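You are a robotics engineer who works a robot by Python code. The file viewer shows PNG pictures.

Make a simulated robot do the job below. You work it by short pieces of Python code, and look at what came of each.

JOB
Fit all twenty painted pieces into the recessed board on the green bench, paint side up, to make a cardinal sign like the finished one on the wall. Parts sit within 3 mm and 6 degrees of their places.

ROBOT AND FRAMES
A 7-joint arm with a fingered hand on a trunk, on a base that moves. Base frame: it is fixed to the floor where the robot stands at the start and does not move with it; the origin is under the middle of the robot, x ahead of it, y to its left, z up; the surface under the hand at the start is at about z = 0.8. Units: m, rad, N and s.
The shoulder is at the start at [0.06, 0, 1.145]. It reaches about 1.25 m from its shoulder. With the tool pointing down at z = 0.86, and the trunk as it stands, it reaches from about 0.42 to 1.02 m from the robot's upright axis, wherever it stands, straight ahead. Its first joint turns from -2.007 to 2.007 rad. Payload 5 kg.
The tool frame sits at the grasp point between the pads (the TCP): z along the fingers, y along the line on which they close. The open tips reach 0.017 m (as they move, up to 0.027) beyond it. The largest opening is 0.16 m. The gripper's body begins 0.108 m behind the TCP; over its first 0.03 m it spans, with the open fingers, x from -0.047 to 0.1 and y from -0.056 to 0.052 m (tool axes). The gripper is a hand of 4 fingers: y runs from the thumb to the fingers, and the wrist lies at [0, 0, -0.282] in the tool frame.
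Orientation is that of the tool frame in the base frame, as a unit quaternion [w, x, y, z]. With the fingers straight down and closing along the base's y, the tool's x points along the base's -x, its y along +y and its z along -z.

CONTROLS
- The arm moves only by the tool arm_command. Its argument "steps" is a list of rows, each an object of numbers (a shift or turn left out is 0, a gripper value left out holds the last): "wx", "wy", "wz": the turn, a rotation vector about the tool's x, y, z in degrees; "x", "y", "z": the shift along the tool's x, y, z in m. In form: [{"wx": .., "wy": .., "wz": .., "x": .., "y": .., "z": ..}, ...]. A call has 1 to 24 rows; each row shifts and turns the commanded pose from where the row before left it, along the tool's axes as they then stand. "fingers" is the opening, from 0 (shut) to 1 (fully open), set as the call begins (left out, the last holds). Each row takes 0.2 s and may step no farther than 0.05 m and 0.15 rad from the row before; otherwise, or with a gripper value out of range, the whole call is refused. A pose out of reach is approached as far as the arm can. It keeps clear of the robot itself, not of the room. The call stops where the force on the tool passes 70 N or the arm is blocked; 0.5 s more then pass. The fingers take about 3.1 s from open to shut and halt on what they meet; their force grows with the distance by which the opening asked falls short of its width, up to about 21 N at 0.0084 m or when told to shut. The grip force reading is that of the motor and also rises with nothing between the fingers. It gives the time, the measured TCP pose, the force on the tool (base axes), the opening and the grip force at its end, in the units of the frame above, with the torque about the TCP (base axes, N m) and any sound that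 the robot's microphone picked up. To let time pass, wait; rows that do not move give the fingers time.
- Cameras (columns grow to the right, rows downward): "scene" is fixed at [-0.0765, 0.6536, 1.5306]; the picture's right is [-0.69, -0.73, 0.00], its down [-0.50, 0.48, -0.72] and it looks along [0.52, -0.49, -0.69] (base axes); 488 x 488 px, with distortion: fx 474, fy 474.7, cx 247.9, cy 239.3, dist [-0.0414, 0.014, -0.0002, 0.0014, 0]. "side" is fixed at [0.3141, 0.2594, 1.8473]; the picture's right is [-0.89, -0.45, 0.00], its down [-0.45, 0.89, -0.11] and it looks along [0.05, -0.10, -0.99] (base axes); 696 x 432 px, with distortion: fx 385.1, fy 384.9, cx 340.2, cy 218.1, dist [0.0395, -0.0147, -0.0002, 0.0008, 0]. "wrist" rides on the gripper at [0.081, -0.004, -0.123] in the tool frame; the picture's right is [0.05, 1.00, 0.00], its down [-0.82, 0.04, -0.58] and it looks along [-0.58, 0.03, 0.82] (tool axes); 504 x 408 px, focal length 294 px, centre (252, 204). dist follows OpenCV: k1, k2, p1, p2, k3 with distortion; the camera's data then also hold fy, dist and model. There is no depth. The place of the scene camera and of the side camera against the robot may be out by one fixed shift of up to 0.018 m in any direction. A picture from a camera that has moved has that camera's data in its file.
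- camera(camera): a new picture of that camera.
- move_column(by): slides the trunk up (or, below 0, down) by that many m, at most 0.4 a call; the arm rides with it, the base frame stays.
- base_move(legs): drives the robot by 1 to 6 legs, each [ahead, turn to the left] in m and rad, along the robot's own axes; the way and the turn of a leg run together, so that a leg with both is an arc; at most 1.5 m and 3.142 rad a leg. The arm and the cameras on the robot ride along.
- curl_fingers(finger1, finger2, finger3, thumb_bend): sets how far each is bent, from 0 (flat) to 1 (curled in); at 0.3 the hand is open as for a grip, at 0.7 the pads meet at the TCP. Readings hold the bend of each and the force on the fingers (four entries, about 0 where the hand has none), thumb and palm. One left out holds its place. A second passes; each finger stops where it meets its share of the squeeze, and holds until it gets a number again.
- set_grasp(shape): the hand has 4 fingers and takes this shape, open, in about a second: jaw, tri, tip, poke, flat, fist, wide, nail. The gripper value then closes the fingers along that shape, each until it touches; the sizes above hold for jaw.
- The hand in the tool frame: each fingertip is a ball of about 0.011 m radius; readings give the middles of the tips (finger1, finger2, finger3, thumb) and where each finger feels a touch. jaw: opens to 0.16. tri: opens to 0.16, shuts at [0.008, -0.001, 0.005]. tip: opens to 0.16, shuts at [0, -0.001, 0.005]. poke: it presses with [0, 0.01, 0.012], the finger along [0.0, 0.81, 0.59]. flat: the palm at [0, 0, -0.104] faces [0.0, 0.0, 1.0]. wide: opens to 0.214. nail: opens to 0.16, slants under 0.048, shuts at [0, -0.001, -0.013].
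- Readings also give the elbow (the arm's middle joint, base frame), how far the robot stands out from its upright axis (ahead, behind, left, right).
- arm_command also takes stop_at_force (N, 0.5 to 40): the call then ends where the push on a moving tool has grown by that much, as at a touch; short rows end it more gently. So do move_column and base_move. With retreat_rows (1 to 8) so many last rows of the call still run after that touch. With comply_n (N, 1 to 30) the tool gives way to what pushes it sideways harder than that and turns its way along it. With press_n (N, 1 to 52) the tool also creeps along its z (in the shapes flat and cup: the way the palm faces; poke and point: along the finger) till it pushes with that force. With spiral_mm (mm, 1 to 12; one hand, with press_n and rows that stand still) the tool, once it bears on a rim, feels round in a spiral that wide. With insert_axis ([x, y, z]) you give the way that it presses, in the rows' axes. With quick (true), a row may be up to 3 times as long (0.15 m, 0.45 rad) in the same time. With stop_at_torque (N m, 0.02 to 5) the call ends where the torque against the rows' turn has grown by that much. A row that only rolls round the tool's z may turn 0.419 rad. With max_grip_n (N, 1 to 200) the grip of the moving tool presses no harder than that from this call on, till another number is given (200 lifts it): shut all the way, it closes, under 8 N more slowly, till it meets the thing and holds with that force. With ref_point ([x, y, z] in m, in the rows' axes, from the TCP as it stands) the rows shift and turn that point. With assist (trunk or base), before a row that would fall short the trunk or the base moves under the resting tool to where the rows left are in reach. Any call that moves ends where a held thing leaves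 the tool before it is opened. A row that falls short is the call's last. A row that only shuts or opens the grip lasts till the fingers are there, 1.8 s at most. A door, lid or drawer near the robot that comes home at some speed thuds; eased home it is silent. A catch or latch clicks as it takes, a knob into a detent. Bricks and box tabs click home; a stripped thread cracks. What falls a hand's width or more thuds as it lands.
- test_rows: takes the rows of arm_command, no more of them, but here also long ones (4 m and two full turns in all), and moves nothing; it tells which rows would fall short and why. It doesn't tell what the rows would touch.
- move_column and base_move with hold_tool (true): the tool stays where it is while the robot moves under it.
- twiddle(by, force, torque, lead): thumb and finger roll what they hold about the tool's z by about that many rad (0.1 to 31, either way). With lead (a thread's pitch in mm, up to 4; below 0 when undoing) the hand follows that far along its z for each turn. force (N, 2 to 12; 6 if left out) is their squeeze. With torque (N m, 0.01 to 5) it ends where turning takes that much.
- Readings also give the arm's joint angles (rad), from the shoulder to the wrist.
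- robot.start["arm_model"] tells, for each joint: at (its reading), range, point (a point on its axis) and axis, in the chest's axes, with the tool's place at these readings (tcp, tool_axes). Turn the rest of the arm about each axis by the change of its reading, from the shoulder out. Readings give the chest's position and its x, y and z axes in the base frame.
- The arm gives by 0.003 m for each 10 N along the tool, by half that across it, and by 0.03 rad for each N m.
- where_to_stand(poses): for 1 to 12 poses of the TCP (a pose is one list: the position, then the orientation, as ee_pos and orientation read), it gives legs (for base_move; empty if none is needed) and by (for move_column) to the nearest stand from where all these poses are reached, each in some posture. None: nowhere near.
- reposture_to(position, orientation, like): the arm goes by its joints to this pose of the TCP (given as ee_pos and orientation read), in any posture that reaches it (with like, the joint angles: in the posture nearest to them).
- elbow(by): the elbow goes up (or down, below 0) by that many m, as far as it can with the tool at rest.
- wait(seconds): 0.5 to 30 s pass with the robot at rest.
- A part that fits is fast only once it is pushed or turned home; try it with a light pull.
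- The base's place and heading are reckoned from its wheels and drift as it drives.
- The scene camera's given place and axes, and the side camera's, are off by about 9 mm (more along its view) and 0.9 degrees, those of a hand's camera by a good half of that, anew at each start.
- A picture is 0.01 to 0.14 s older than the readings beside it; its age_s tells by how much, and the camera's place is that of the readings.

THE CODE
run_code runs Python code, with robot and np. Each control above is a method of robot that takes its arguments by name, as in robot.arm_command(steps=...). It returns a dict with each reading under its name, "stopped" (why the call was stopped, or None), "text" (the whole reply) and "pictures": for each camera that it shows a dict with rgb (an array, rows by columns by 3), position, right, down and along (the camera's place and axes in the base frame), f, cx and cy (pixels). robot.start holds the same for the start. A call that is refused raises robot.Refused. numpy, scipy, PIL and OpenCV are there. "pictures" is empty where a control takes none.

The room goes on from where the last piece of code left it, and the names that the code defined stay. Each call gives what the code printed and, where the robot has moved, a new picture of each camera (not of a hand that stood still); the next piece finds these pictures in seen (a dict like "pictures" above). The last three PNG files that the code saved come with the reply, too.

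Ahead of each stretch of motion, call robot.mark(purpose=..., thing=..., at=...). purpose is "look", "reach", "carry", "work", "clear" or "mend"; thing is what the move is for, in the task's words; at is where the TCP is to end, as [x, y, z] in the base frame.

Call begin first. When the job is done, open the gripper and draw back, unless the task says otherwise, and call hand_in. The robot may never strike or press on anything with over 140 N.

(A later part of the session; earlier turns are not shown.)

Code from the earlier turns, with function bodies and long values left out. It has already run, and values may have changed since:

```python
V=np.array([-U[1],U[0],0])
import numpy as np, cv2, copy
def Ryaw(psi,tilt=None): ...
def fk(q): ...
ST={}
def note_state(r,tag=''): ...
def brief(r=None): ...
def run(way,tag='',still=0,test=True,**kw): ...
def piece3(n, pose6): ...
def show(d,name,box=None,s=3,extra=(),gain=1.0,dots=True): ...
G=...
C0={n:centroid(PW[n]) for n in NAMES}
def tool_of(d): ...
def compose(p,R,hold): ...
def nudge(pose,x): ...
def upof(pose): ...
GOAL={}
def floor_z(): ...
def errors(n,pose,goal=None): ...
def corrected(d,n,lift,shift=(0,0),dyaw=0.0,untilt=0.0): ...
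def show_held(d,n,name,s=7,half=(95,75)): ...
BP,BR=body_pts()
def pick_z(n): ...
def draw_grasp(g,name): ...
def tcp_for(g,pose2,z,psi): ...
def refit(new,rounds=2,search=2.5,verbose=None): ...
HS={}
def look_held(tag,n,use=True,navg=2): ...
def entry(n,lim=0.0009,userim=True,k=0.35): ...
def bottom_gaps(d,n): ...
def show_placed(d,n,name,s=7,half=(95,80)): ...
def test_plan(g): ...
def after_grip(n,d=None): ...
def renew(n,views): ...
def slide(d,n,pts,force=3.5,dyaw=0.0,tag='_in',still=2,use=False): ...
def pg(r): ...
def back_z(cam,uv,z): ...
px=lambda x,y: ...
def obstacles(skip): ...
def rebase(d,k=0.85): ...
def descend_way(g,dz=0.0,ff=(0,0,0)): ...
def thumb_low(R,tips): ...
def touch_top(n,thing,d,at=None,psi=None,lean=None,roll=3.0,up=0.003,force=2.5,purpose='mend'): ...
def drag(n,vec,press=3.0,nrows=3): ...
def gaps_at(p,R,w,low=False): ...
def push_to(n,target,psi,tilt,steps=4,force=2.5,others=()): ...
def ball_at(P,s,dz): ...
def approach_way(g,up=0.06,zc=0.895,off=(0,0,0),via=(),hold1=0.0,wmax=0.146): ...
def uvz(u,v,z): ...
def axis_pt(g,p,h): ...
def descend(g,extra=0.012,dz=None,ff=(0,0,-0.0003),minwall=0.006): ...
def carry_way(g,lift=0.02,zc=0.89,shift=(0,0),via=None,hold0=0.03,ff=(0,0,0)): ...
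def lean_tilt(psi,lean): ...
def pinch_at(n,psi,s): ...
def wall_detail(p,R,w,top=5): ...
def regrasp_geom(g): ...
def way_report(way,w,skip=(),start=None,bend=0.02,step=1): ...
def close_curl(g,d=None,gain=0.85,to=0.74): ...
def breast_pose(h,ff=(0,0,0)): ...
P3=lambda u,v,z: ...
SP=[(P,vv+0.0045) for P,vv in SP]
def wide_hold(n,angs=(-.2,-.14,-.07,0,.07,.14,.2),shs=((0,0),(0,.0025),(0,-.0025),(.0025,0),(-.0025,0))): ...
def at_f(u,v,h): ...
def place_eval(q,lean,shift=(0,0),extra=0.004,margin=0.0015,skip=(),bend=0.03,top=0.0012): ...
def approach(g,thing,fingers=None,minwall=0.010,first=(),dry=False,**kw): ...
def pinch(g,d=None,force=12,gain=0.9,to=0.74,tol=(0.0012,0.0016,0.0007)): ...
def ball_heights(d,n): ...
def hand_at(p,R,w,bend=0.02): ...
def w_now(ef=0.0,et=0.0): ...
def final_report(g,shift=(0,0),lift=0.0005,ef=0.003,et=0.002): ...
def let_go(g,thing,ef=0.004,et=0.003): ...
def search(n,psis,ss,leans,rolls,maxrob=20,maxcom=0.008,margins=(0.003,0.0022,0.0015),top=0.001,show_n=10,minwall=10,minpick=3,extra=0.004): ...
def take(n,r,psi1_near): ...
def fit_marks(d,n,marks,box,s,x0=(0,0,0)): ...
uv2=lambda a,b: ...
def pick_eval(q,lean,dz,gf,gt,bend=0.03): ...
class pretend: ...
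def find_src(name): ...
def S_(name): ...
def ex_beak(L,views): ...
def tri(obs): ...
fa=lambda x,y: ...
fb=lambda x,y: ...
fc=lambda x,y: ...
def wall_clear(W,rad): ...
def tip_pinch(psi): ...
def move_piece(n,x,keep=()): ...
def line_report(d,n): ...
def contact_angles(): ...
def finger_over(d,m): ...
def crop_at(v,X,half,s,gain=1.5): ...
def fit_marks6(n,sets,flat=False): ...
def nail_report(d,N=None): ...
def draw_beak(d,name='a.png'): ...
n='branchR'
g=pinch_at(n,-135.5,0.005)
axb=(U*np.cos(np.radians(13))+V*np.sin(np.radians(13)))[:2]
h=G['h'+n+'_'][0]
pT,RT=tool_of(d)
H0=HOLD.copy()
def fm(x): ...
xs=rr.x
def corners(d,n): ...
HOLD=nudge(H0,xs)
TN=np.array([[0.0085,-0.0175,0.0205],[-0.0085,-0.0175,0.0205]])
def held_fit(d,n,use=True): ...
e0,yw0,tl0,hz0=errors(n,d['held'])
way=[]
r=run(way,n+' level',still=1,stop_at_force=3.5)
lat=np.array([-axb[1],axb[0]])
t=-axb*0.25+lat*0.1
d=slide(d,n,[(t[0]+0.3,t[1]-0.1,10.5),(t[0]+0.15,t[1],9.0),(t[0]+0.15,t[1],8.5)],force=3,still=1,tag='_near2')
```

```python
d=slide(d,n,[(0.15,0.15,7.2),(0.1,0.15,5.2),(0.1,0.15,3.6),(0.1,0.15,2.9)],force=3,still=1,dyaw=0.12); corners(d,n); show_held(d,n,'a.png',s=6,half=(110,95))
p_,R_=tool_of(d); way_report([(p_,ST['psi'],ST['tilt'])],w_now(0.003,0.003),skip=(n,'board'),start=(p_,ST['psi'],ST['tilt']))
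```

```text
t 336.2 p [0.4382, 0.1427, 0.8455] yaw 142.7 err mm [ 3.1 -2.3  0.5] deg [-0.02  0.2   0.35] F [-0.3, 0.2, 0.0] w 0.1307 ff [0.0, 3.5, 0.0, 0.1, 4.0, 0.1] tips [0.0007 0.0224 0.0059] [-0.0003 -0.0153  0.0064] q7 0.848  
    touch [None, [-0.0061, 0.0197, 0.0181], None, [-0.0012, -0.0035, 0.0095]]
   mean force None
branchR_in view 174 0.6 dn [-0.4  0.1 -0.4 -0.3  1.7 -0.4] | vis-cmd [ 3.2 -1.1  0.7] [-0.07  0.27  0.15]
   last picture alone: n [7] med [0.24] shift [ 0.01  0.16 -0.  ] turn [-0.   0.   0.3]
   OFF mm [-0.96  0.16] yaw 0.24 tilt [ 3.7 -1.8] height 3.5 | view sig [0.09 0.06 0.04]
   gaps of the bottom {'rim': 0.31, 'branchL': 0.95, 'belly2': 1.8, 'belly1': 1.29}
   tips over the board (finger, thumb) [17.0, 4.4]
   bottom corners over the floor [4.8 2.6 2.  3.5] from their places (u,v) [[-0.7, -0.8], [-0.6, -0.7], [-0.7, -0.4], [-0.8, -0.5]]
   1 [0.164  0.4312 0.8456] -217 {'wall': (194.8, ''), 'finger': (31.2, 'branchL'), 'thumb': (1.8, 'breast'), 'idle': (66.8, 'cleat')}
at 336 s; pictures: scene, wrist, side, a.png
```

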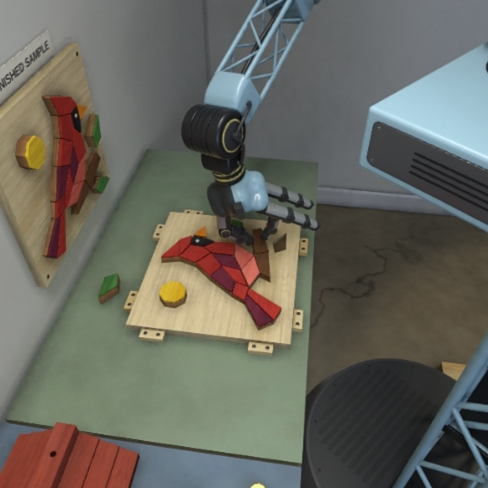

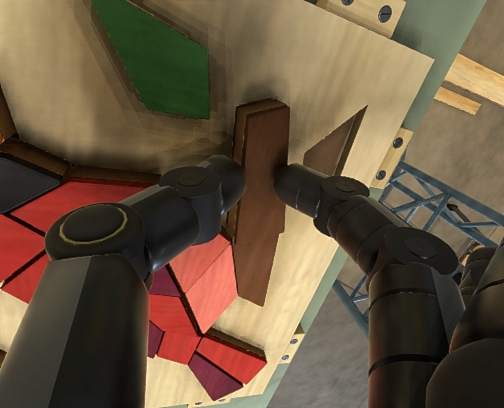

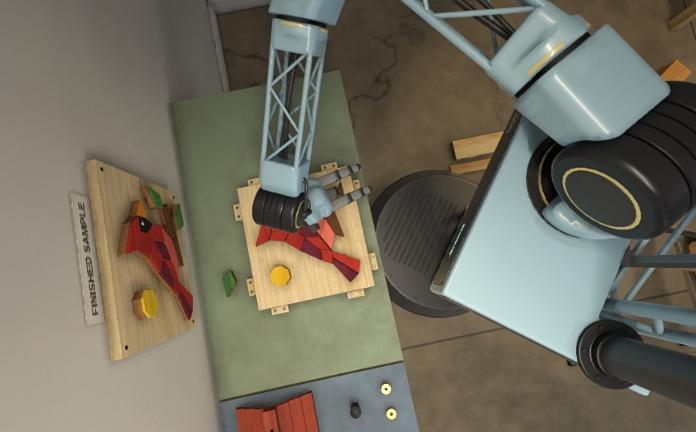

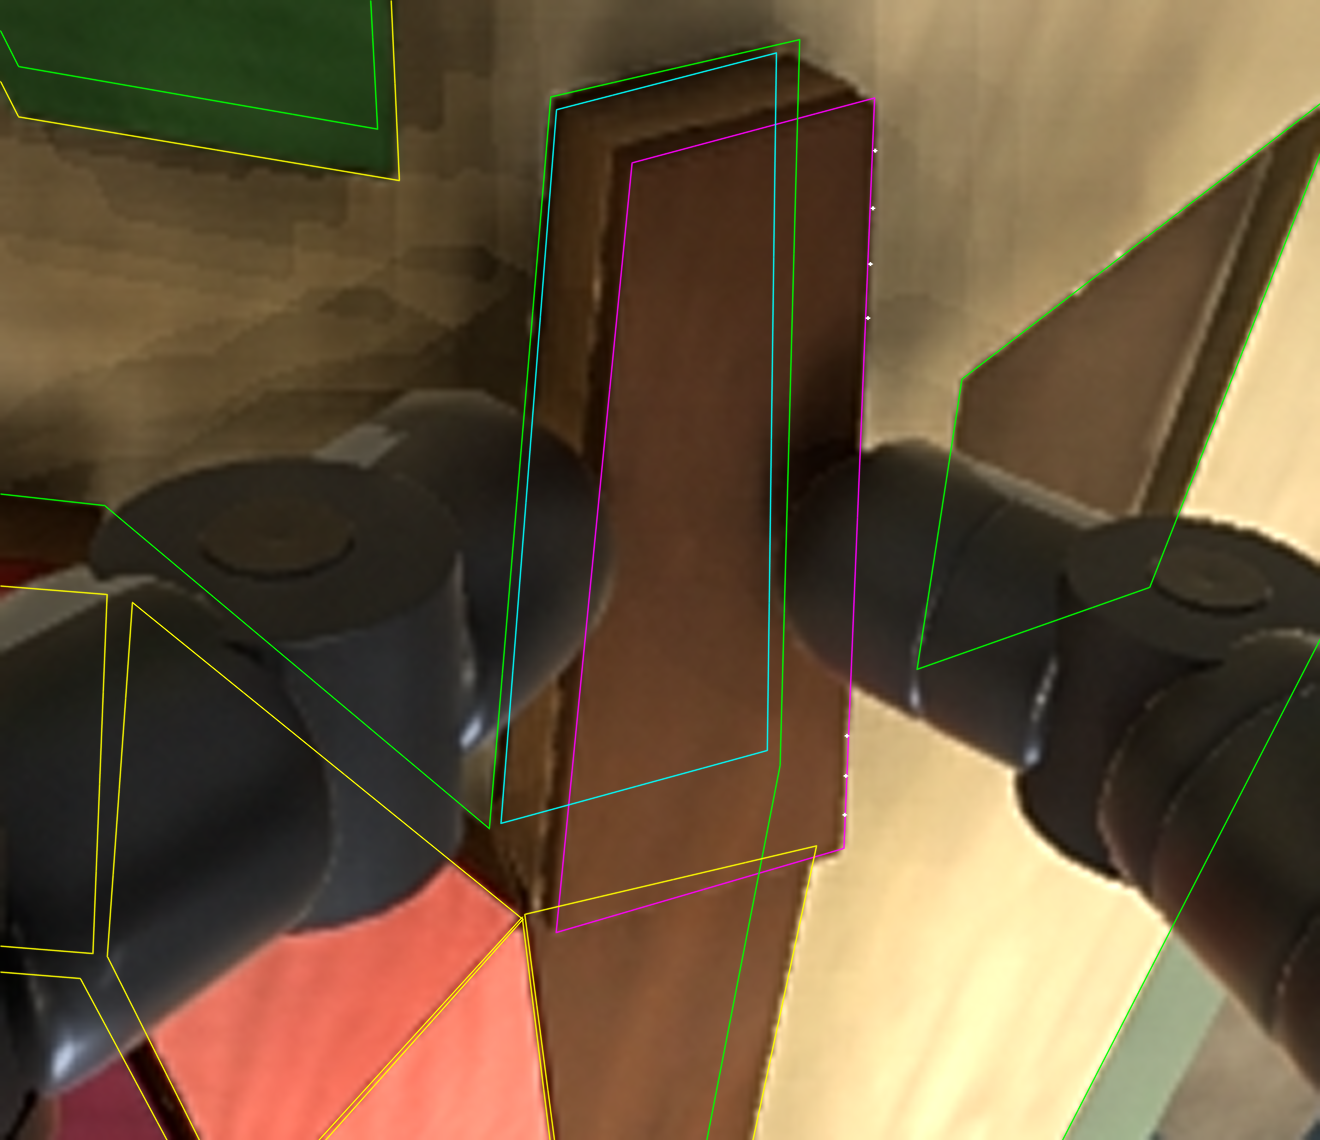

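```python
d=let_go(g,'brown branch piece (long)',ef=0.003,et=0.003); show_placed(d,n,'a.png',s=6,half=(110,95))
```

```text
bends asked 0.625 0.672
t 337.1 p [0.4381, 0.1427, 0.8456] yaw 142.7 err mm [ 3.  -2.3  0.6] deg [-0.02  0.2   0.35] F [0.0, -0.1, 0.2] w 0.1357 ff [0.0, 0.0, 0.1, 0.1, 0.1, 0.0] tips [-0.0003  0.0272  0.0053] [-0.0003 -0.0197  0.0055] q7 0.848  
   bend [0.0, 0.62, 0.0, 0.67]
branchR_free view 179 0.67 dn [-0.2  0.2 -0.4 -0.3  1.  -0.6] | vis-cmd [ 3.1 -1.2  0.7] [-0.05  0.26  0.14]
   free fit: n 19 med 0.25 off [-0.32 -0.29] yaw -0.11 tilt [ 0.1 -0.2] height 0.3 sig [1.3 0.5 1.5] [1.7 1.2 0.8]
   flat fit: n 18 med 0.29 off [-0.6 -0.3] yaw -0.13 sig [0.06 0.05]
   gaps {'rim': 0.2, 'branchL': 1.59, 'belly2': 2.36, 'belly1': 1.62}
at 337 s; pictures: scene, wrist, side, a.png
```

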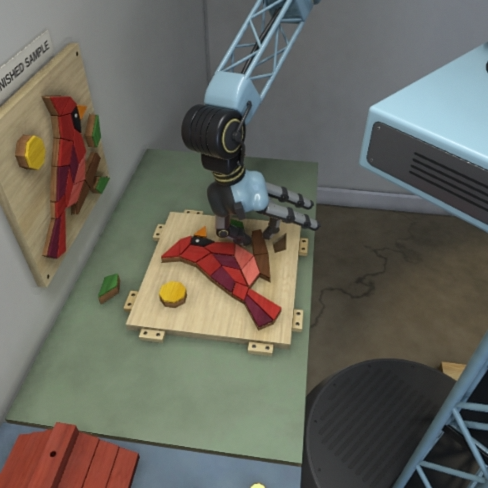

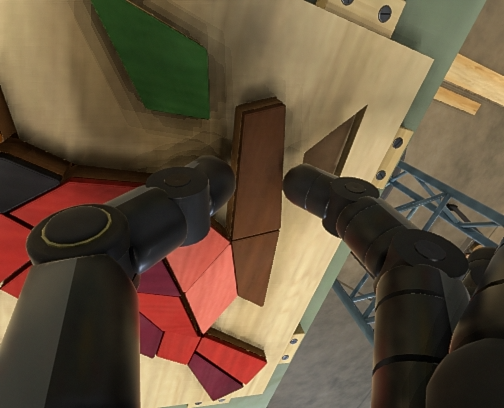

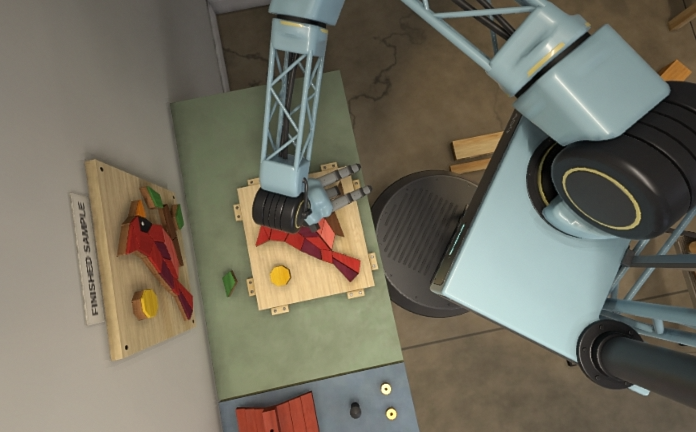

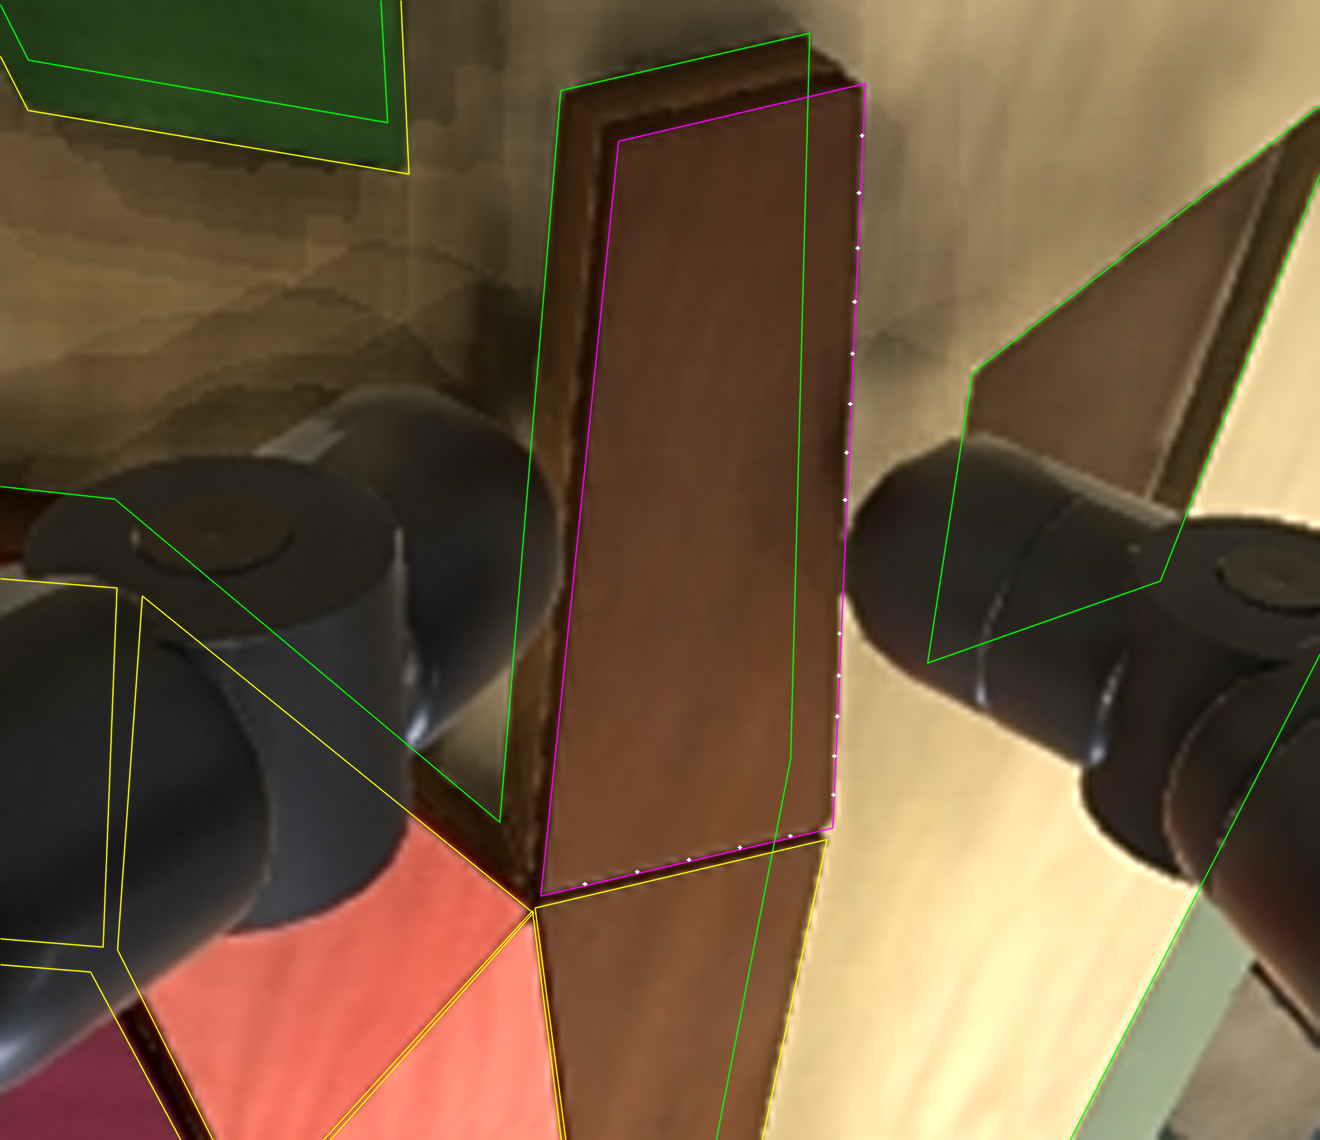

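```python
L=refit([d],rounds=1); d_last=d
n='leafT'; print(G[n],G['h'+n+'_'],np.degrees(GOAL[n][2]),L.sig(n) if n in L.p else None)
tab=[]
for psi in range(-330,-150,2):
    for s in (-0.006,-0.004,-0.002,0,0.002,0.004,0.006):
        q=pinch_at(n,float(psi),float(s))
        if q['rob']<=14 and q['com']<0.0055: tab.append((psi,round(s*1000),round(q['al']),round(q['rob']),round(q['com']*1000,1),round(q['w']*1000,1),round(q['v1']*1000,1),round(q['v2']*1000,1)))
print(tab)
print([(np.round(P_,3).tolist(),vv) for P_,vv in SP])
```

```text
he [ 0.0005  0.0036  0.0036  0.0029  0.0041 -0.0016] [0.0001 0.0001 0.0002 0.0003 0.0004 0.0004]
zt [0.8009] zb [0.8173] dep [0.0059] tp [0.0046] bias [0.1623]
branchR_free [-0.3  0.1 -0.3 -0.6  1.3 -0.4] 199 0.49
gaps [0.0007] [0.0001] worst shape [(1.1, 'bird'), (1.3, 'wingR'), (1.4, 'breast'), (1.6, 'cheek')]
[[0.539  0.4221]
 [0.5642 0.4031]
 [0.5735 0.4277]
 [0.5381 0.4656]] [0.025] 179.2406078296636 [0.0001 0.0002 0.0002 0.0001 0.0001 0.0002 0.0002 0.0002]
[(-280, 4, 11, 11, 2.0, 34.1, 9.7, 2.1), (-280, 6, 11, 11, 4.0, 33.4, 7.7, 4.1), (-278, 2, 10, 14, 0.5, 34.9, 10.9, 0.0), (-278, 4, 14, 14, 2.1, 34.2, 8.8, 1.0), (-278, 6, 14, 14, 4.1, 33.4, 6.8, 3.1), (-226, -2, 9, 12, 2.6, 28.9, 0.0, 18.8), (-226, 0, 12, 12, 0.8, 28.6, 1.7, 16.8), (-226, 2, 12, 12, 1.2, 28.2, 3.7, 14.8), (-226, 4, 12, 12, 3.2, 27.9, 5.7, 12.8), (-226, 6, 12, 12, 5.2, 27.5, 7.8, 10.8), (-224, -2, 8, 8, 2.9, 28.8, 0.6, 19.6), (-224, 0, 8, 9, 0.9, 28.5, 2.6, 17.6), (-224, 2, 9, 9, 1.1, 28.1, 4.6, 15.6), (-224, 4, 9, 9, 3.1, 27.8, 6.6, 13.6), (-224, 6, 9, 9, 5.1, 27.4, 8.7, 11.6), (-222, -4, 6, 13, 4.7, 29.1, 0.0, 22.5), (-222, -2, 5, 6, 2.9, 28.8, 1.5, 20.5), (-222, 0, 5, 5, 0.9, 28.4, 3.5, 18.4), (-222, 2, 5, 5, 1.1, 28.1, 5.6, 16.4), (-222, 4, 5, 5, 3.1, 27.7, 7.6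, 14.4), (-222, 6, 5, 5, 5.1, 27.4, 9.6, 12.4), (-220, -4, 8, 11, 4.9, 29.1, 0.5, 23.3), (-220, -2, 8, 8, 2.9, 28.8, 2.5, 21.3), (-220, 0, 8, 8, 0.9, 28.4, 4.5, 19.3), (-220, 2, 8, 8, 1.1, 28.1, 6.5, 17.2), (-220, 4, 8, 8, 3.0, 27.7, 8.5, 15.2), (-220, 6, 8, 8, 5.0, 27.4, 10.5, 13.2), (-218, -4, 12, 13, 5.0, 29.2, 1.4, 24.1), (-218, -2, 12, 12, 3.0, 28.9, 3.4, 22.1), (-218, 0, 12, 12, 1.0, 28.5, 5.4, 20.1), (-218, 2, 12, 12, 1.0, 28.2, 7.4, 18.0), (-218, 4, 12, 12, 3.0, 27.8, 9.4, 16.0), (-218, 6, 12, 12, 5.0, 27.5, 11.4, 14.0)]
[([[0.079, 0.972], [0.123, 0.99], [0.08, 1.009], [0.04, 0.988]], np.float64(0.7565397786733727)), ([[0.163, 1.126], [0.159, 1.096], [0.197, 1.106]], np.float64(0.7524725016880421)), ([[0.191, 1.045], [0.193, 1.018], [0.22, 1.026], [0.229, 1.072]], np.float64(0.7510367470807096)), ([[0.125, 0.989], [0.137, 0.961], [0.207, 0.984], [0.198, 1.003]], np.float64(0.756345914723392)), ([[0.079, 0.971], [0.068, 0.949], [0.135, 0.96], [0.124, 0.989]], np.float64(0.7564718124155061)), ([[0.038, 0.988], [0.047, 1.015], [0.019, 1.017], [0.006, 0.992]], np.float64(0.7570430694950083)), ([[0.049, 1.015], [0.04, 0.989], [0.08, 1.011], [0.085, 1.048]], np.float64(0.755210334172169)), ([[0.182, 0.955], [0.152, 0.947], [0.165, 0.924], [0.217, 0.928]], np.float64(0.7507196304277758)), ([[0.119, 1.077], [0.117, 1.031], [0.154, 1.034], [0.152, 1.073], [0.132, 1.096]], np.float64(0.7535706474621534)), ([[0.101, 1.139], [0.134, 1.126], [0.161, 1.128], [0.146, 1.15]], np.float64(0.7518959841228149)), ([[0.144, 1.151], [0.09, 1.178], [0.099, 1.14]], np.float64(0.7514280567270225)), ([[0.133, 1.097], [0.152, 1.075], [0.158, 1.095], [0.161, 1.126], [0.135, 1.124]], np.float64(0.7523456908185101)), ([[0.124, 0.99], [0.153, 1.033], [0.117, 1.029], [0.082, 1.01]], np.float64(0.7553747353222532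)), ([[0.116, 1.03], [0.118, 1.076], [0.087, 1.049], [0.081, 1.011]], np.float64(0.7544055379499682)), ([[0.022, 0.989], [-0.032, 0.932], [-0.002, 0.921], [0.038, 0.987]], np.float64(0.7581294004347119)), ([[0.048, 1.016], [0.085, 1.049], [0.055, 1.067], [0.02, 1.018]], np.float64(0.7546920765332027)), ([[0.087, 1.103], [0.118, 1.078], [0.132, 1.097], [0.134, 1.125], [0.099, 1.138]], np.float64(0.7535940097820294)), ([[-0.033, 0.933], [0.02, 0.989], [0.005, 0.991], [-0.05, 0.958]], np.float64(0.7577246940905354)), ([[0.027, 1.139], [0.013, 1.154], [-0.007, 1.154], [-0.022, 1.139], [-0.022, 1.119], [-0.007, 1.105], [0.013, 1.105], [0.027, 1.119]], np.float64(0.7506948535289688)), ([[0.056, 1.068], [0.086, 1.05], [0.117, 1.077], [0.087, 1.102]], np.float64(0.7539137598784676)), ([[-0.075, 0.896], [0.256, 0.896], [0.256, 1.205], [-0.075, 1.205]], 0.7699999999999999)]
at 337 s; pictures: none, as the robot has not moved
```

```python
for psi,s in ((-280,0.004),(-281,0.004),(-279,0.004),(-222,0.001)):
    q=pinch_at(n,psi,s); print('psi',psi,'s',s,'al %.0f rob %.0f com %.1f w %.1f'%(q['al'],q['rob'],q['com']*1000,q['w']*1000))
    for roll,lean in (((0,-14),(-3,-14),(0,-18),(-3,-18),(3,-14),(0,-10),(-3,-10),(-5,-18),(0,-22)) if psi==-280 else ((-2,-14),) if psi!=-222 else ((0,0),(10,0),(15,0))):
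        e_=place_eval(q,(roll,lean),top=0.001,margin=0.002); print('   ',roll,lean,{k:e_[k] for k in ('zs','why','balls')},round(e_['psi1']),pick_eval(q,(roll,lean),e_['dz'],0.005,0.007))
g=pinch_at(n,-280.0,0.004); g.update(lean=(-2,-14),dz=0,psi1=-101); draw_grasp(g,'a.png')
```

```text
psi -280 s 0.004 al 11 rob 11 com 2.0 w 34.1
    0 -14 {'zs': 0, 'why': {}, 'balls': array([21.7, 24. ])} -101 {'f': (11.1, 'cleat'), 't': (62.0, 'cleat'), 'i': (6.1, 'board'), 'wall': 17.6}
    -3 -14 {'zs': 0, 'why': {}, 'balls': array([24. , 23.3])} -101 {'f': (13.1, 'cleat'), 't': (61.9, 'cleat'), 'i': (13.2, 'board'), 'wall': 12.3}
    0 -18 {'zs': 0, 'why': {}, 'balls': array([21.8, 24. ])} -101 {'f': (11.0, 'cleat'), 't': (62.0, 'cleat'), 'i': (3.7, 'board'), 'wall': 21.3}
    -3 -18 {'zs': 0, 'why': {}, 'balls': array([24. , 23.3])} -101 {'f': (12.9, 'cleat'), 't': (61.9, 'cleat'), 'i': (10.8, 'board'), 'wall': 15.6}
    3 -14 {'zs': 0, 'why': {}, 'balls': array([18.8, 24. ])} -101 {'f': (8.4, 'cleat'), 't': (61.9, 'cleat'), 'i': (-1.8, 'board'), 'wall': 20.3}
    0 -10 {'zs': 0, 'why': {}, 'balls': array([21.7, 24. ])} -101 {'f': (11.3, 'cleat'), 't': (62.0, 'cleat'), 'i': (8.4, 'board'), 'wall': 10.0}
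    -3 -10 {'zs': 0, 'why': {}, 'balls': array([24. , 23.3])} -101 {'f': (13.2, 'cleat'), 't': (61.9, 'cleat'), 'i': (15.6, 'board'), 'wall': 4.0}
    -5 -18 {'zs': 0, 'why': {}, 'balls': array([24. , 21.3])} -101 {'f': (13.1, 'cleat'), 't': (61.6, 'cleat'), 'i': (14.1, 'board'), 'wall': 12.2}
    0 -22 {'zs': 0, 'why': {}, 'balls': array([21.8, 24. ])} -101 {'f': (10.7, 'cleat'), 't': (61.9, 'cleat'), 'i': (1.3, 'board'), 'wall': 25.3}
psi -281 s 0.004 al 13 rob 13 com 2.0 w 34.1
    -2 -14 {'zs': 0, 'why': {}, 'balls': array([23.7, 24. ])} -102 {'f': (13.0, 'cleat'), 't': (61.7, 'cleat'), 'i': (11.3, 'board'), 'wall': 14.6}
psi -279 s 0.004 al 12 rob 12 com 2.0 w 34.2
    -2 -14 {'zs': 0, 'why': {}, 'balls': array([23.7, 24. ])} -100 {'f': (12.5, 'cleat'), 't': (62.4, 'cleat'), 'i': (11.3, 'board'), 'wall': 13.3}
psi -222 s 0.001 al 5 rob 5 com 0.1 w 28.2
    0 0 {'zs': 9.0, 'why': {'f:branchR': 9.0}, 'balls': array([21.7, 24. ])} -43 {'f': (6.8, 'cleat'), 't': (62.6, 'cleat'), 'i': (-5.5, 'sun'), 'wall': -12.5}
    10 0 {'zs': 20.0, 'why': {'i:leafL': 3.0, 'f:branchR': 17.5, 'i:breast': 20.0}, 'balls': array([13., 24.])} -43 {'f': (-0.3, 'cleat'), 't': (62.2, 'cleat'), 'i': (-30.2, 'sun'), 'wall': -5.3}
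    15 0 {'zs': 30.0, 'why': {'i:leafL': 15.0, 'f:branchR': 22.5, 'i:breast': 30.0, 'f:board': 3.6, 'i:board': 10.4}, 'balls': array([ 8.8, 24. ])} -43 {'f': (-2.7, 'cleat'), 't': (61.6, 'cleat'), 'i': (-29.5, 'sun'), 'wall': 0.0}
at 337 s; pictures: a.png
```

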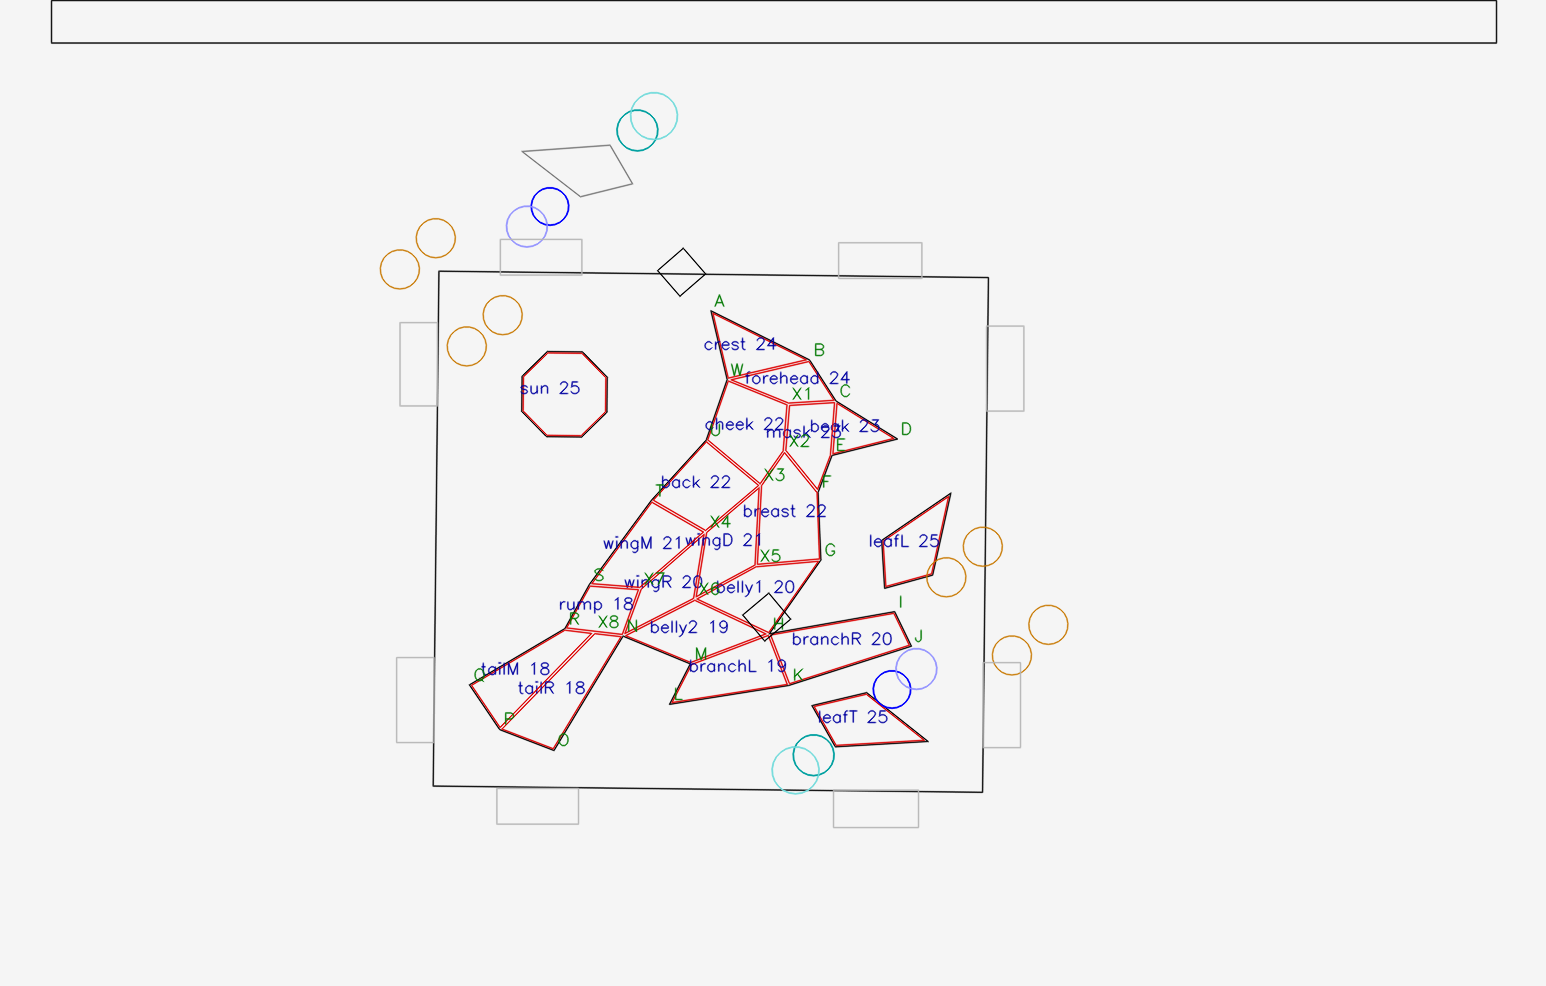

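```python
g=pinch_at(n,-280.0,0.005); e_=place_eval(g,(-2,-15),top=0.0015,margin=0.002); g.update(lean=(-2,-15),dz=e_['dz'],psi1=e_['psi1'],yoff=-0.0015); regrasp_geom(g); print(g,e_,pick_eval(g,g['lean'],g['dz'],0.006,0.006)); test_plan(g)
p=tcp_for(g,np.r_[C0[n],0],pick_z(n)+g['dz'],g['psi0']); R0=Ryaw(g['psi0'],lean_tilt(g['psi0'],g['lean']))
for prof in (((0,1),(0,0)),((0,0.012,0.03,0.06),(0,0,0.006,0.014))):
    g['prof']=prof; out=[]
    for hh in (0,0.006,0.012,0.02,0.03,0.045,0.06):
        W,rad,B=hand_at(axis_pt(g,p,hh),R0,g['w']+0.012,0.03); out.append((hh,round(float(wall_clear(W,rad))*1000,1),round(float(wall_clear(B,BR))*1000,1)))
    print(out)
rebase(d_last)
way=approach(g,'green leaf (lower)',first=[(0,0,0.008)],zc=0.882,up=0.048,hold1=0.03,dry=True)
```

```text
pinch: w 33.8 angle 11 com 3.0
{'n': 'leafT', 'psi0': -280.0, 's': 0.005, 'w': 0.033760006432773465, 'mid': array([ 0.0062, -0.0063]), 'al': 11.415575618596932, 'rob': 11.419320544439838, 'com': 0.0029902918070335077, 'v1': 0.008681659219755996, 'v2': 0.0031102613448969066, 'lean': (-2, -15), 'dz': np.float64(0.002709811209590185), 'psi1': np.float64(-100.75939217033641), 'yoff': -0.0015} {'zs': 0, 'why': {}, 'dz': np.float64(0.002709811209590185), 'pick': 11.0, 'wall': 16.2, 'balls': array([23.2, 23.5]), 'psi1': np.float64(-100.75939217033641)} {'f': (12.1, 'cleat'), 't': (61.9, 'cleat'), 'i': (10.2, 'board'), 'wall': 14.8}
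every row is in reach
[(0, 19.4, 14.8), (0.006, 18.2, 15.3), (0.012, 18.0, 16.8), (0.02, 19.1, 16.9), (0.03, 20.8, 16.0), (0.045, 22.7, 17.8), (0.06, 16.3, 19.5)]
[(0, 19.4, 14.8), (0.006, 18.2, 15.3), (0.012, 18.0, 16.8), (0.02, 21.7, 19.3), (0.03, 26.8, 21.9), (0.045, 30.1, 27.6), (0.06, 29.1, 33.5)]
   path of 13 rows, opening 25: fingers-wall 22 (row 13), body-wall 18 (row 13), things 12.7 (belly1, row 2)
   1 [0.1636 0.4308 0.8535] -217 {'wall': (194.0, ''), 'finger': (5.4, 'branchR'), 'thumb': (0.7, 'breast'), 'idle': (67.2, 'board')}
   2 [0.1619 0.4341 0.8713] -217 {'wall': (190.6, ''), 'finger': (15.8, 'branchR'), 'thumb': (9.4, 'breast'), 'idle': (76.9, 'board')}
   3 [0.1506 0.4561 0.8823] -220 {'wall': (175.6, ''), 'finger': (31.7, 'branchR'), 'thumb': (19.9, 'breast'), 'idle': (90.2, 'board')}
   4 [0.1376 0.4816 0.8828] -227 {'wall': (167.6, ''), 'finger': (37.5, 'breast'), 'thumb': (27.7, 'breast'), 'idle': (81.1, 'branchL')}
   5 [0.1246 0.5071 0.8832] -234 {'wall': (159.8, ''), 'finger': (35.3, 'breast'), 'thumb': (29.6, 'breast'), 'idle': (68.8, 'branchL')}
   6 [0.1116 0.5326 0.8836] -242 {'wall': (152.2, ''), 'finger': (34.9, 'breast'), 'thumb': (30.5, 'mask'), 'idle': (64.6, 'belly2')}
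   7 [0.0986 0.5581 0.884 ] -249 {'wall': (134.8, ''), 'finger': (33.8, 'cheek'), 'thumb': (31.3, 'forehead'), 'idle': (59.9, 'wingM')}
   8 [0.0855 0.5836 0.8843] -256 {'wall': (115.0, ''), 'finger': (33.7, 'cheek'), 'thumb': (31.8, 'crest'), 'idle': (55.0, 'wingM')}
   9 [0.0725 0.6091 0.8847] -263 {'wall': (77.2, ''), 'finger': (38.9, 'cheek'), 'thumb': (32.8, 'crest'), 'idle': (51.9, 'wingM')}
   10 [0.0595 0.6346 0.8851] -270 {'wall': (59.6, ''), 'finger': (43.9, 'sun'), 'thumb': (38.3, 'crest'), 'idle': (52.0, 'sun')}
   11 [0.0465 0.66   0.8855] -277 {'wall': (43.2, ''), 'finger': (48.0, 'sun'), 'thumb': (49.0, 'leafT'), 'idle': (47.2, 'sun')}
   12 [0.0351 0.6823 0.8843] -280 {'wall': (25.6, ''), 'finger': (44.7, 'leafT'), 'thumb': (43.2, 'leafT'), 'idle': (47.2, 'sun')}
   13 [0.0304 0.6916 0.8756] -280 {'wall': (17.9, ''), 'finger': (33.9, 'leafT'), 'thumb': (35.0, 'leafT'), 'idle': (41.8, 'sun')}
at 337 s; pictures: scene, wrist, side
```

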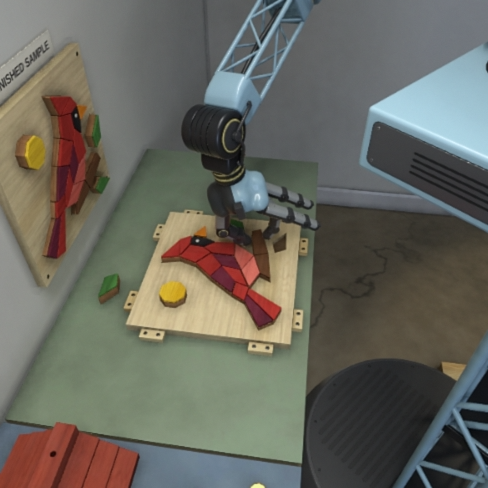

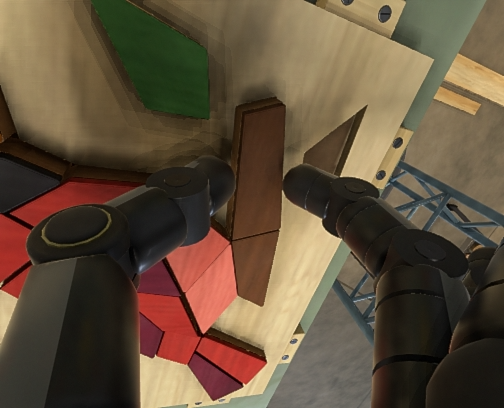

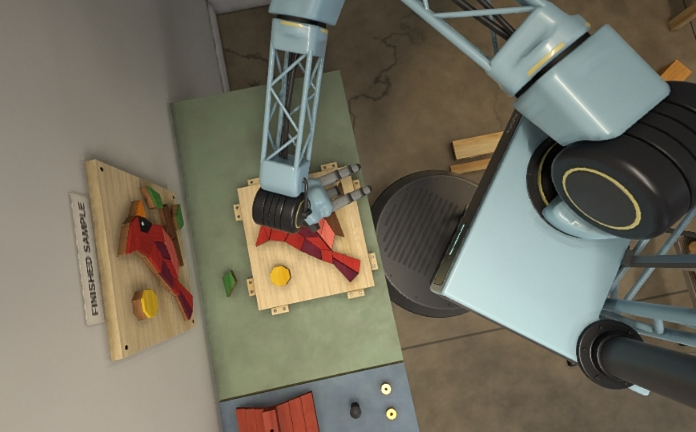

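```python
d=approach(g,'green leaf (lower)',first=[(0,0,0.008)],zc=0.882,up=0.048,hold1=0.03,off=-V*0.011); L=refit([d],rounds=2,search=3); show(d,'a.png',s=2); print(G[n],G['h'+n+'_'])
for ps_ in (-282,-281,-280,-279,-278):
    q=pinch_at(n,ps_,0.005); print(ps_,round(q['al'],1),round(q['com']*1000,1),round(q['v2']*1000,1))
```

```text
path of 13 rows, opening 25: fingers-wall 31 (row 13), body-wall 29 (row 13), things 12.6 (belly1, row 2)
t 340.2 p [0.5487, 0.4044, 0.8733] yaw 79.9 err mm [ 0.7 -0.3 -2.3] deg [ 0.13 -0.33 -0.36] F [0.8, 0.0, 0.2] w 0.1347 ff [0.0, 0.0, 0.0, 0.0, 0.0, 0.0] tips [-0.0001  0.0266  0.0056] [ 0.0001 -0.019   0.0044] q7 1.817  
leafT_pre view 91 0.5 dn [-0.8 -0.4 -0.9 -3.5 -0.1 -0.6] | vis-cmd [ 0.5 -0.3 -1.3] [ 0.33 -0.27 -0.48]
   elbow [0.427 0.334 1.249] [0.337, 1.813, 1.271, 1.892, 1.206, -1.107, 1.817]
he [ 0.0005  0.0036  0.0036  0.0028  0.0041 -0.0016] [0.0001 0.0001 0.0002 0.0003 0.0004 0.0004]
zt [0.8009] zb [0.8173] dep [0.0059] tp [0.0046] bias [0.163]
leafT_pre [-0.8 -0.4 -0.9 -3.3 -0.1 -0.6] 97 0.46
gaps [0.0007] [0.0001] worst shape [(1.1, 'bird'), (1.3, 'wingR'), (1.4, 'breast'), (1.6, 'cheek')]
[[0.539  0.4222]
 [0.5642 0.4032]
 [0.5735 0.4277]
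 [0.538  0.4657]] [0.025]
-282 14.6 2.9 4.1
-281 13.0 3.0 3.6
-280 11.4 3.0 3.1
-279 12.3 3.0 2.5
-278 13.9 3.1 2.0
at 340 s; pictures: scene, wrist, side, a.png
```

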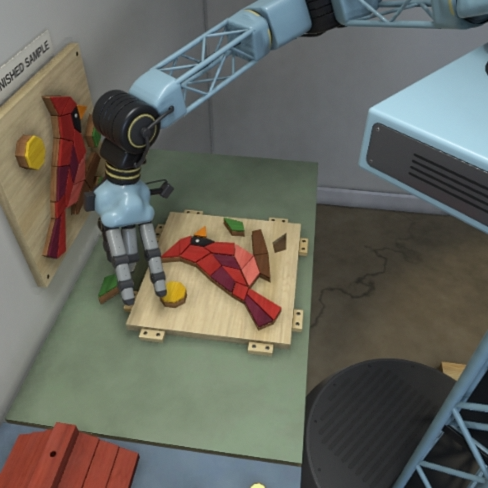

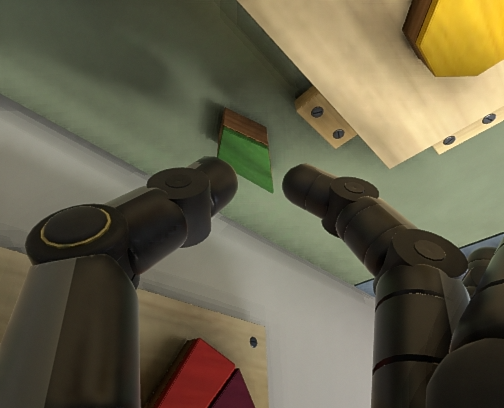

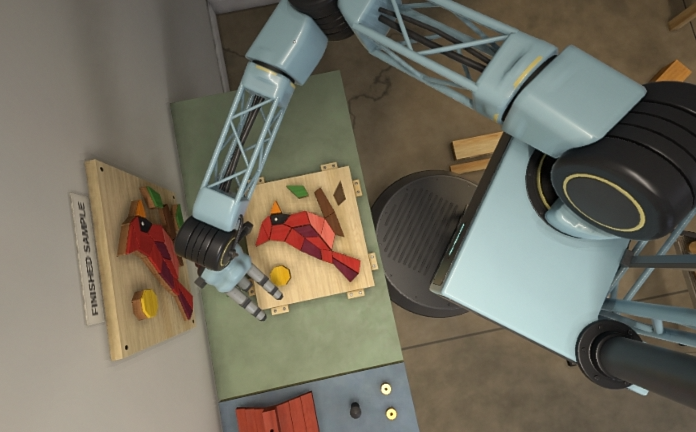

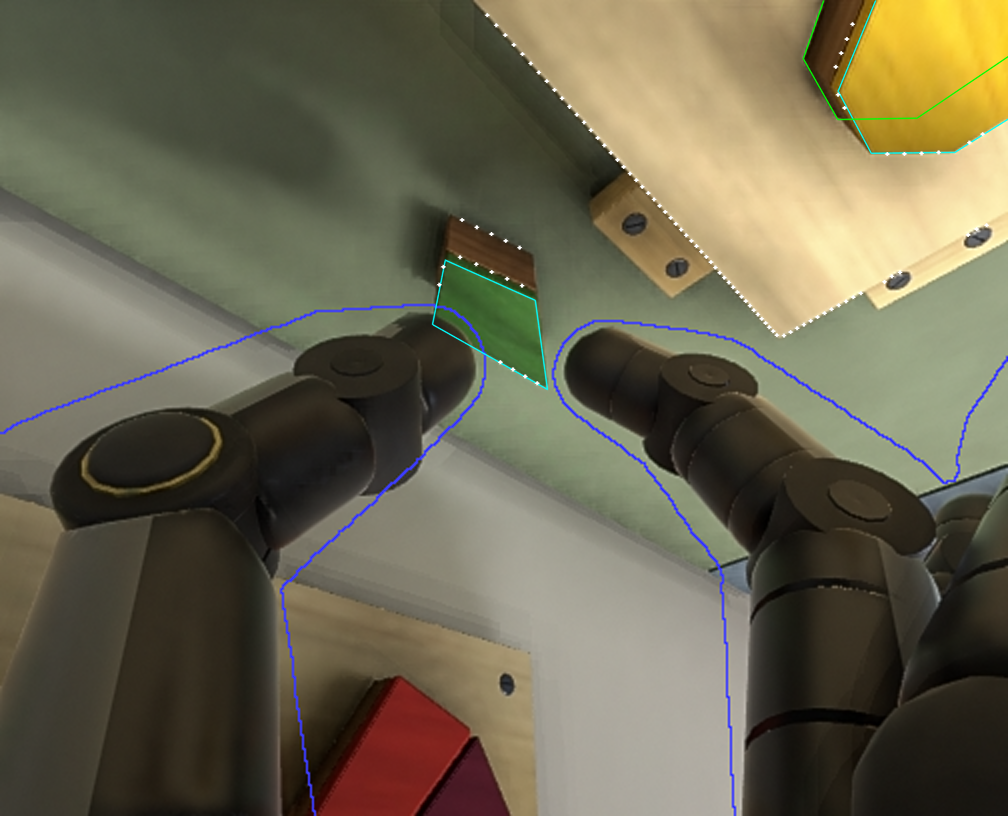

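```python
g['yoff']=-0.0028; rebase(d,0.7); d=descend(g,extra=0.013,minwall=0.008); print(ST['r']['bend']); L=refit([d],rounds=1); show(d,'a.png',(100,60,420,300),4,gain=1.5); line_report(d,n)
```

```text
pinch: w 33.8 angle 11 com 3.0
   path of 6 rows, opening 47: fingers-wall 17 (row 4), body-wall 14 (row 6), things 2.2 (leafT, row 6)
t 341.6 p [0.5592, 0.4236, 0.8297] yaw 80.5 err mm [ 0.8 -0.4  0.7] deg [-0.08  0.02  0.26] F [-0.5, 0.0, 0.6] w 0.047 ff [0.0, 0.0, 0.0, 0.0, 0.1, 0.0] tips [0.0005 0.0342 0.006 ] [ 0.0007 -0.0353  0.0037] q7 1.777  
leafT_low view 26 0.31 dn [-0.4 -1.1  0.8  3.3  0.8 -0.7] | vis-cmd [ 0.5 -0.3  0.6] [-0.25  0.06  0.16]
   off the wanted grasp (tool axes) mm [ 0.1 -0.5 -0.4]
[0.01, 0.59, 0.02, 0.58]
he [ 0.0005  0.0035  0.0036  0.0029  0.0041 -0.0016] [0.0001 0.0001 0.0002 0.0003 0.0004 0.0004]
zt [0.8009] zb [0.8173] dep [0.0059] tp [0.0046] bias [0.1637]
leafT_low [-0.4 -0.9  0.4  4.6  0.7  0.9] 35 0.52
gaps [0.0007] [0.0001] worst shape [(1.1, 'bird'), (1.3, 'wingR'), (1.4, 'breast'), (1.6, 'cheek')]
vertices across the pinch line mm [  5.3  19.6  -6.2 -37.2] gaps f,t [ 3.1 11.7] ball heights [24.2 23.9] of [24.9]
at 342 s; pictures: scene, wrist, side, a.png
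```

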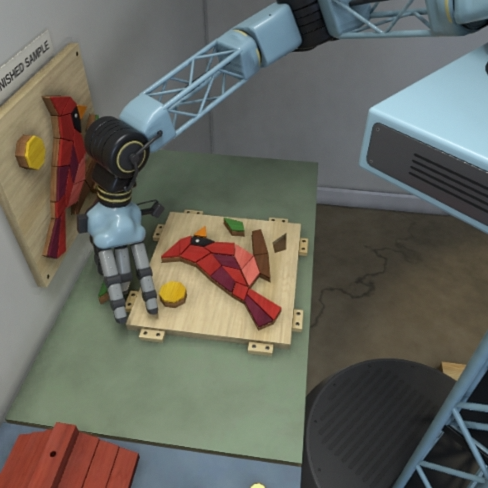

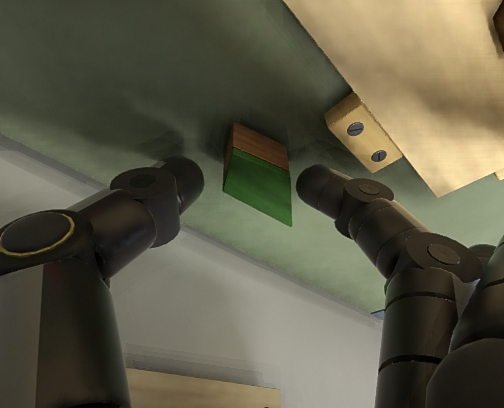

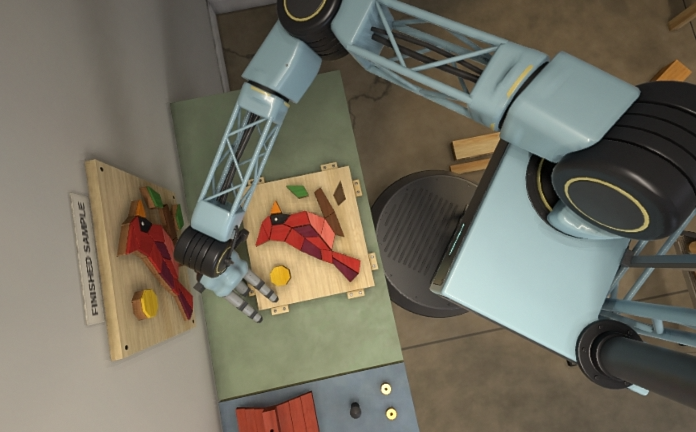

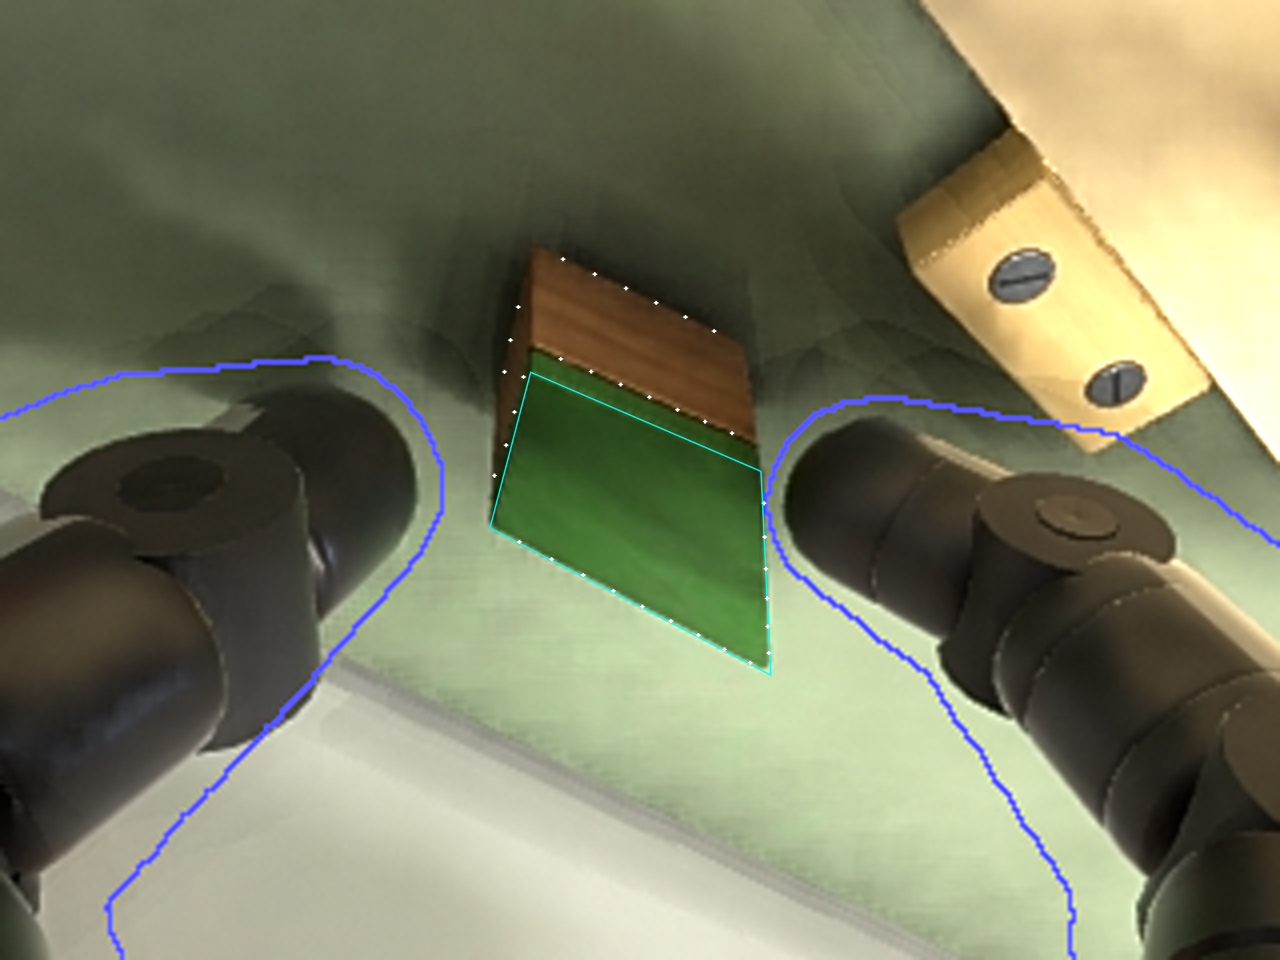

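```python
r=run([(ST['cp']+[0,0,-0.0013],ST['psi'],ST['tilt'])],n+' trim'); brief()
r=robot.curl_fingers(finger1=0.0,finger2=0.72,finger3=0.0,thumb_bend=0.72); note_state(r,n+' close'); brief(); print('   bend',r['bend']); contact_angles()
d=after_grip(n); show_held(d,n,'a.png',s=6,half=(110,95)); ball_heights(d,n); sh=entry(n); final_report(g)
```

```text
t 342.3 p [0.5596, 0.4234, 0.8296] yaw 80.4 err mm [ 1.2 -0.6  1.9] deg [-0.07  0.2   0.13] F [1.2, 0.2, -0.4] w 0.047 ff [0.0, 0.0, 0.1, 0.0, 0.0, 0.0] tips [0.0005 0.0342 0.006 ] [ 0.0007 -0.0353  0.0037] q7 1.77  
t 343.5 p [0.5596, 0.4235, 0.8296] yaw 80.4 err mm [ 1.2 -0.5  1.9] deg [-0.16  0.13  0.12] F [0.8, 0.6, 1.0] w 0.141 ff [0.0, 4.4, 0.2, 0.0, 4.9, 0.1] tips [-0.0002  0.0304  0.0076] [-0.0002 -0.023   0.0055] q7 1.772  
    touch [None, [-0.0017, 0.0229, 0.0077], None, [-0.0017, -0.0125, 0.0069]]
   bend [0.0, 0.6, 0.0, 0.67]
   contact angles (finger, thumb) [11.5, 10.2]
leafT_grip view 0 None dn [0. 0. 0. 0. 0. 0.] | vis-cmd [ 0.9 -0.   3.6] [-0.04 -0.    0.06]
   few landmarks: reading minus carried-over [0.4 0.6 2.6]
   hold: n [31] med [0.28] shift [-0.7  1.   0.7] turn [ 0.5 -0.8 -0.5] sig [0.1 0.1 0.2] [0.3 0.2 0.1]
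   balls over the bottom [23.1, 22.7] of 24.9
   entry shift [0. 0.] {'rim': 0.75} at goal {'rim': 0.75}
   1 [0.1663 0.3757 0.8409] -101 {'wall': (279.0, ''), 'finger': (7.6, 'branchR'), 'thumb': (6.6, 'board'), 'idle': (13.2, 'leafL')}
at 343 s; pictures: scene, wrist, side, a.png
```

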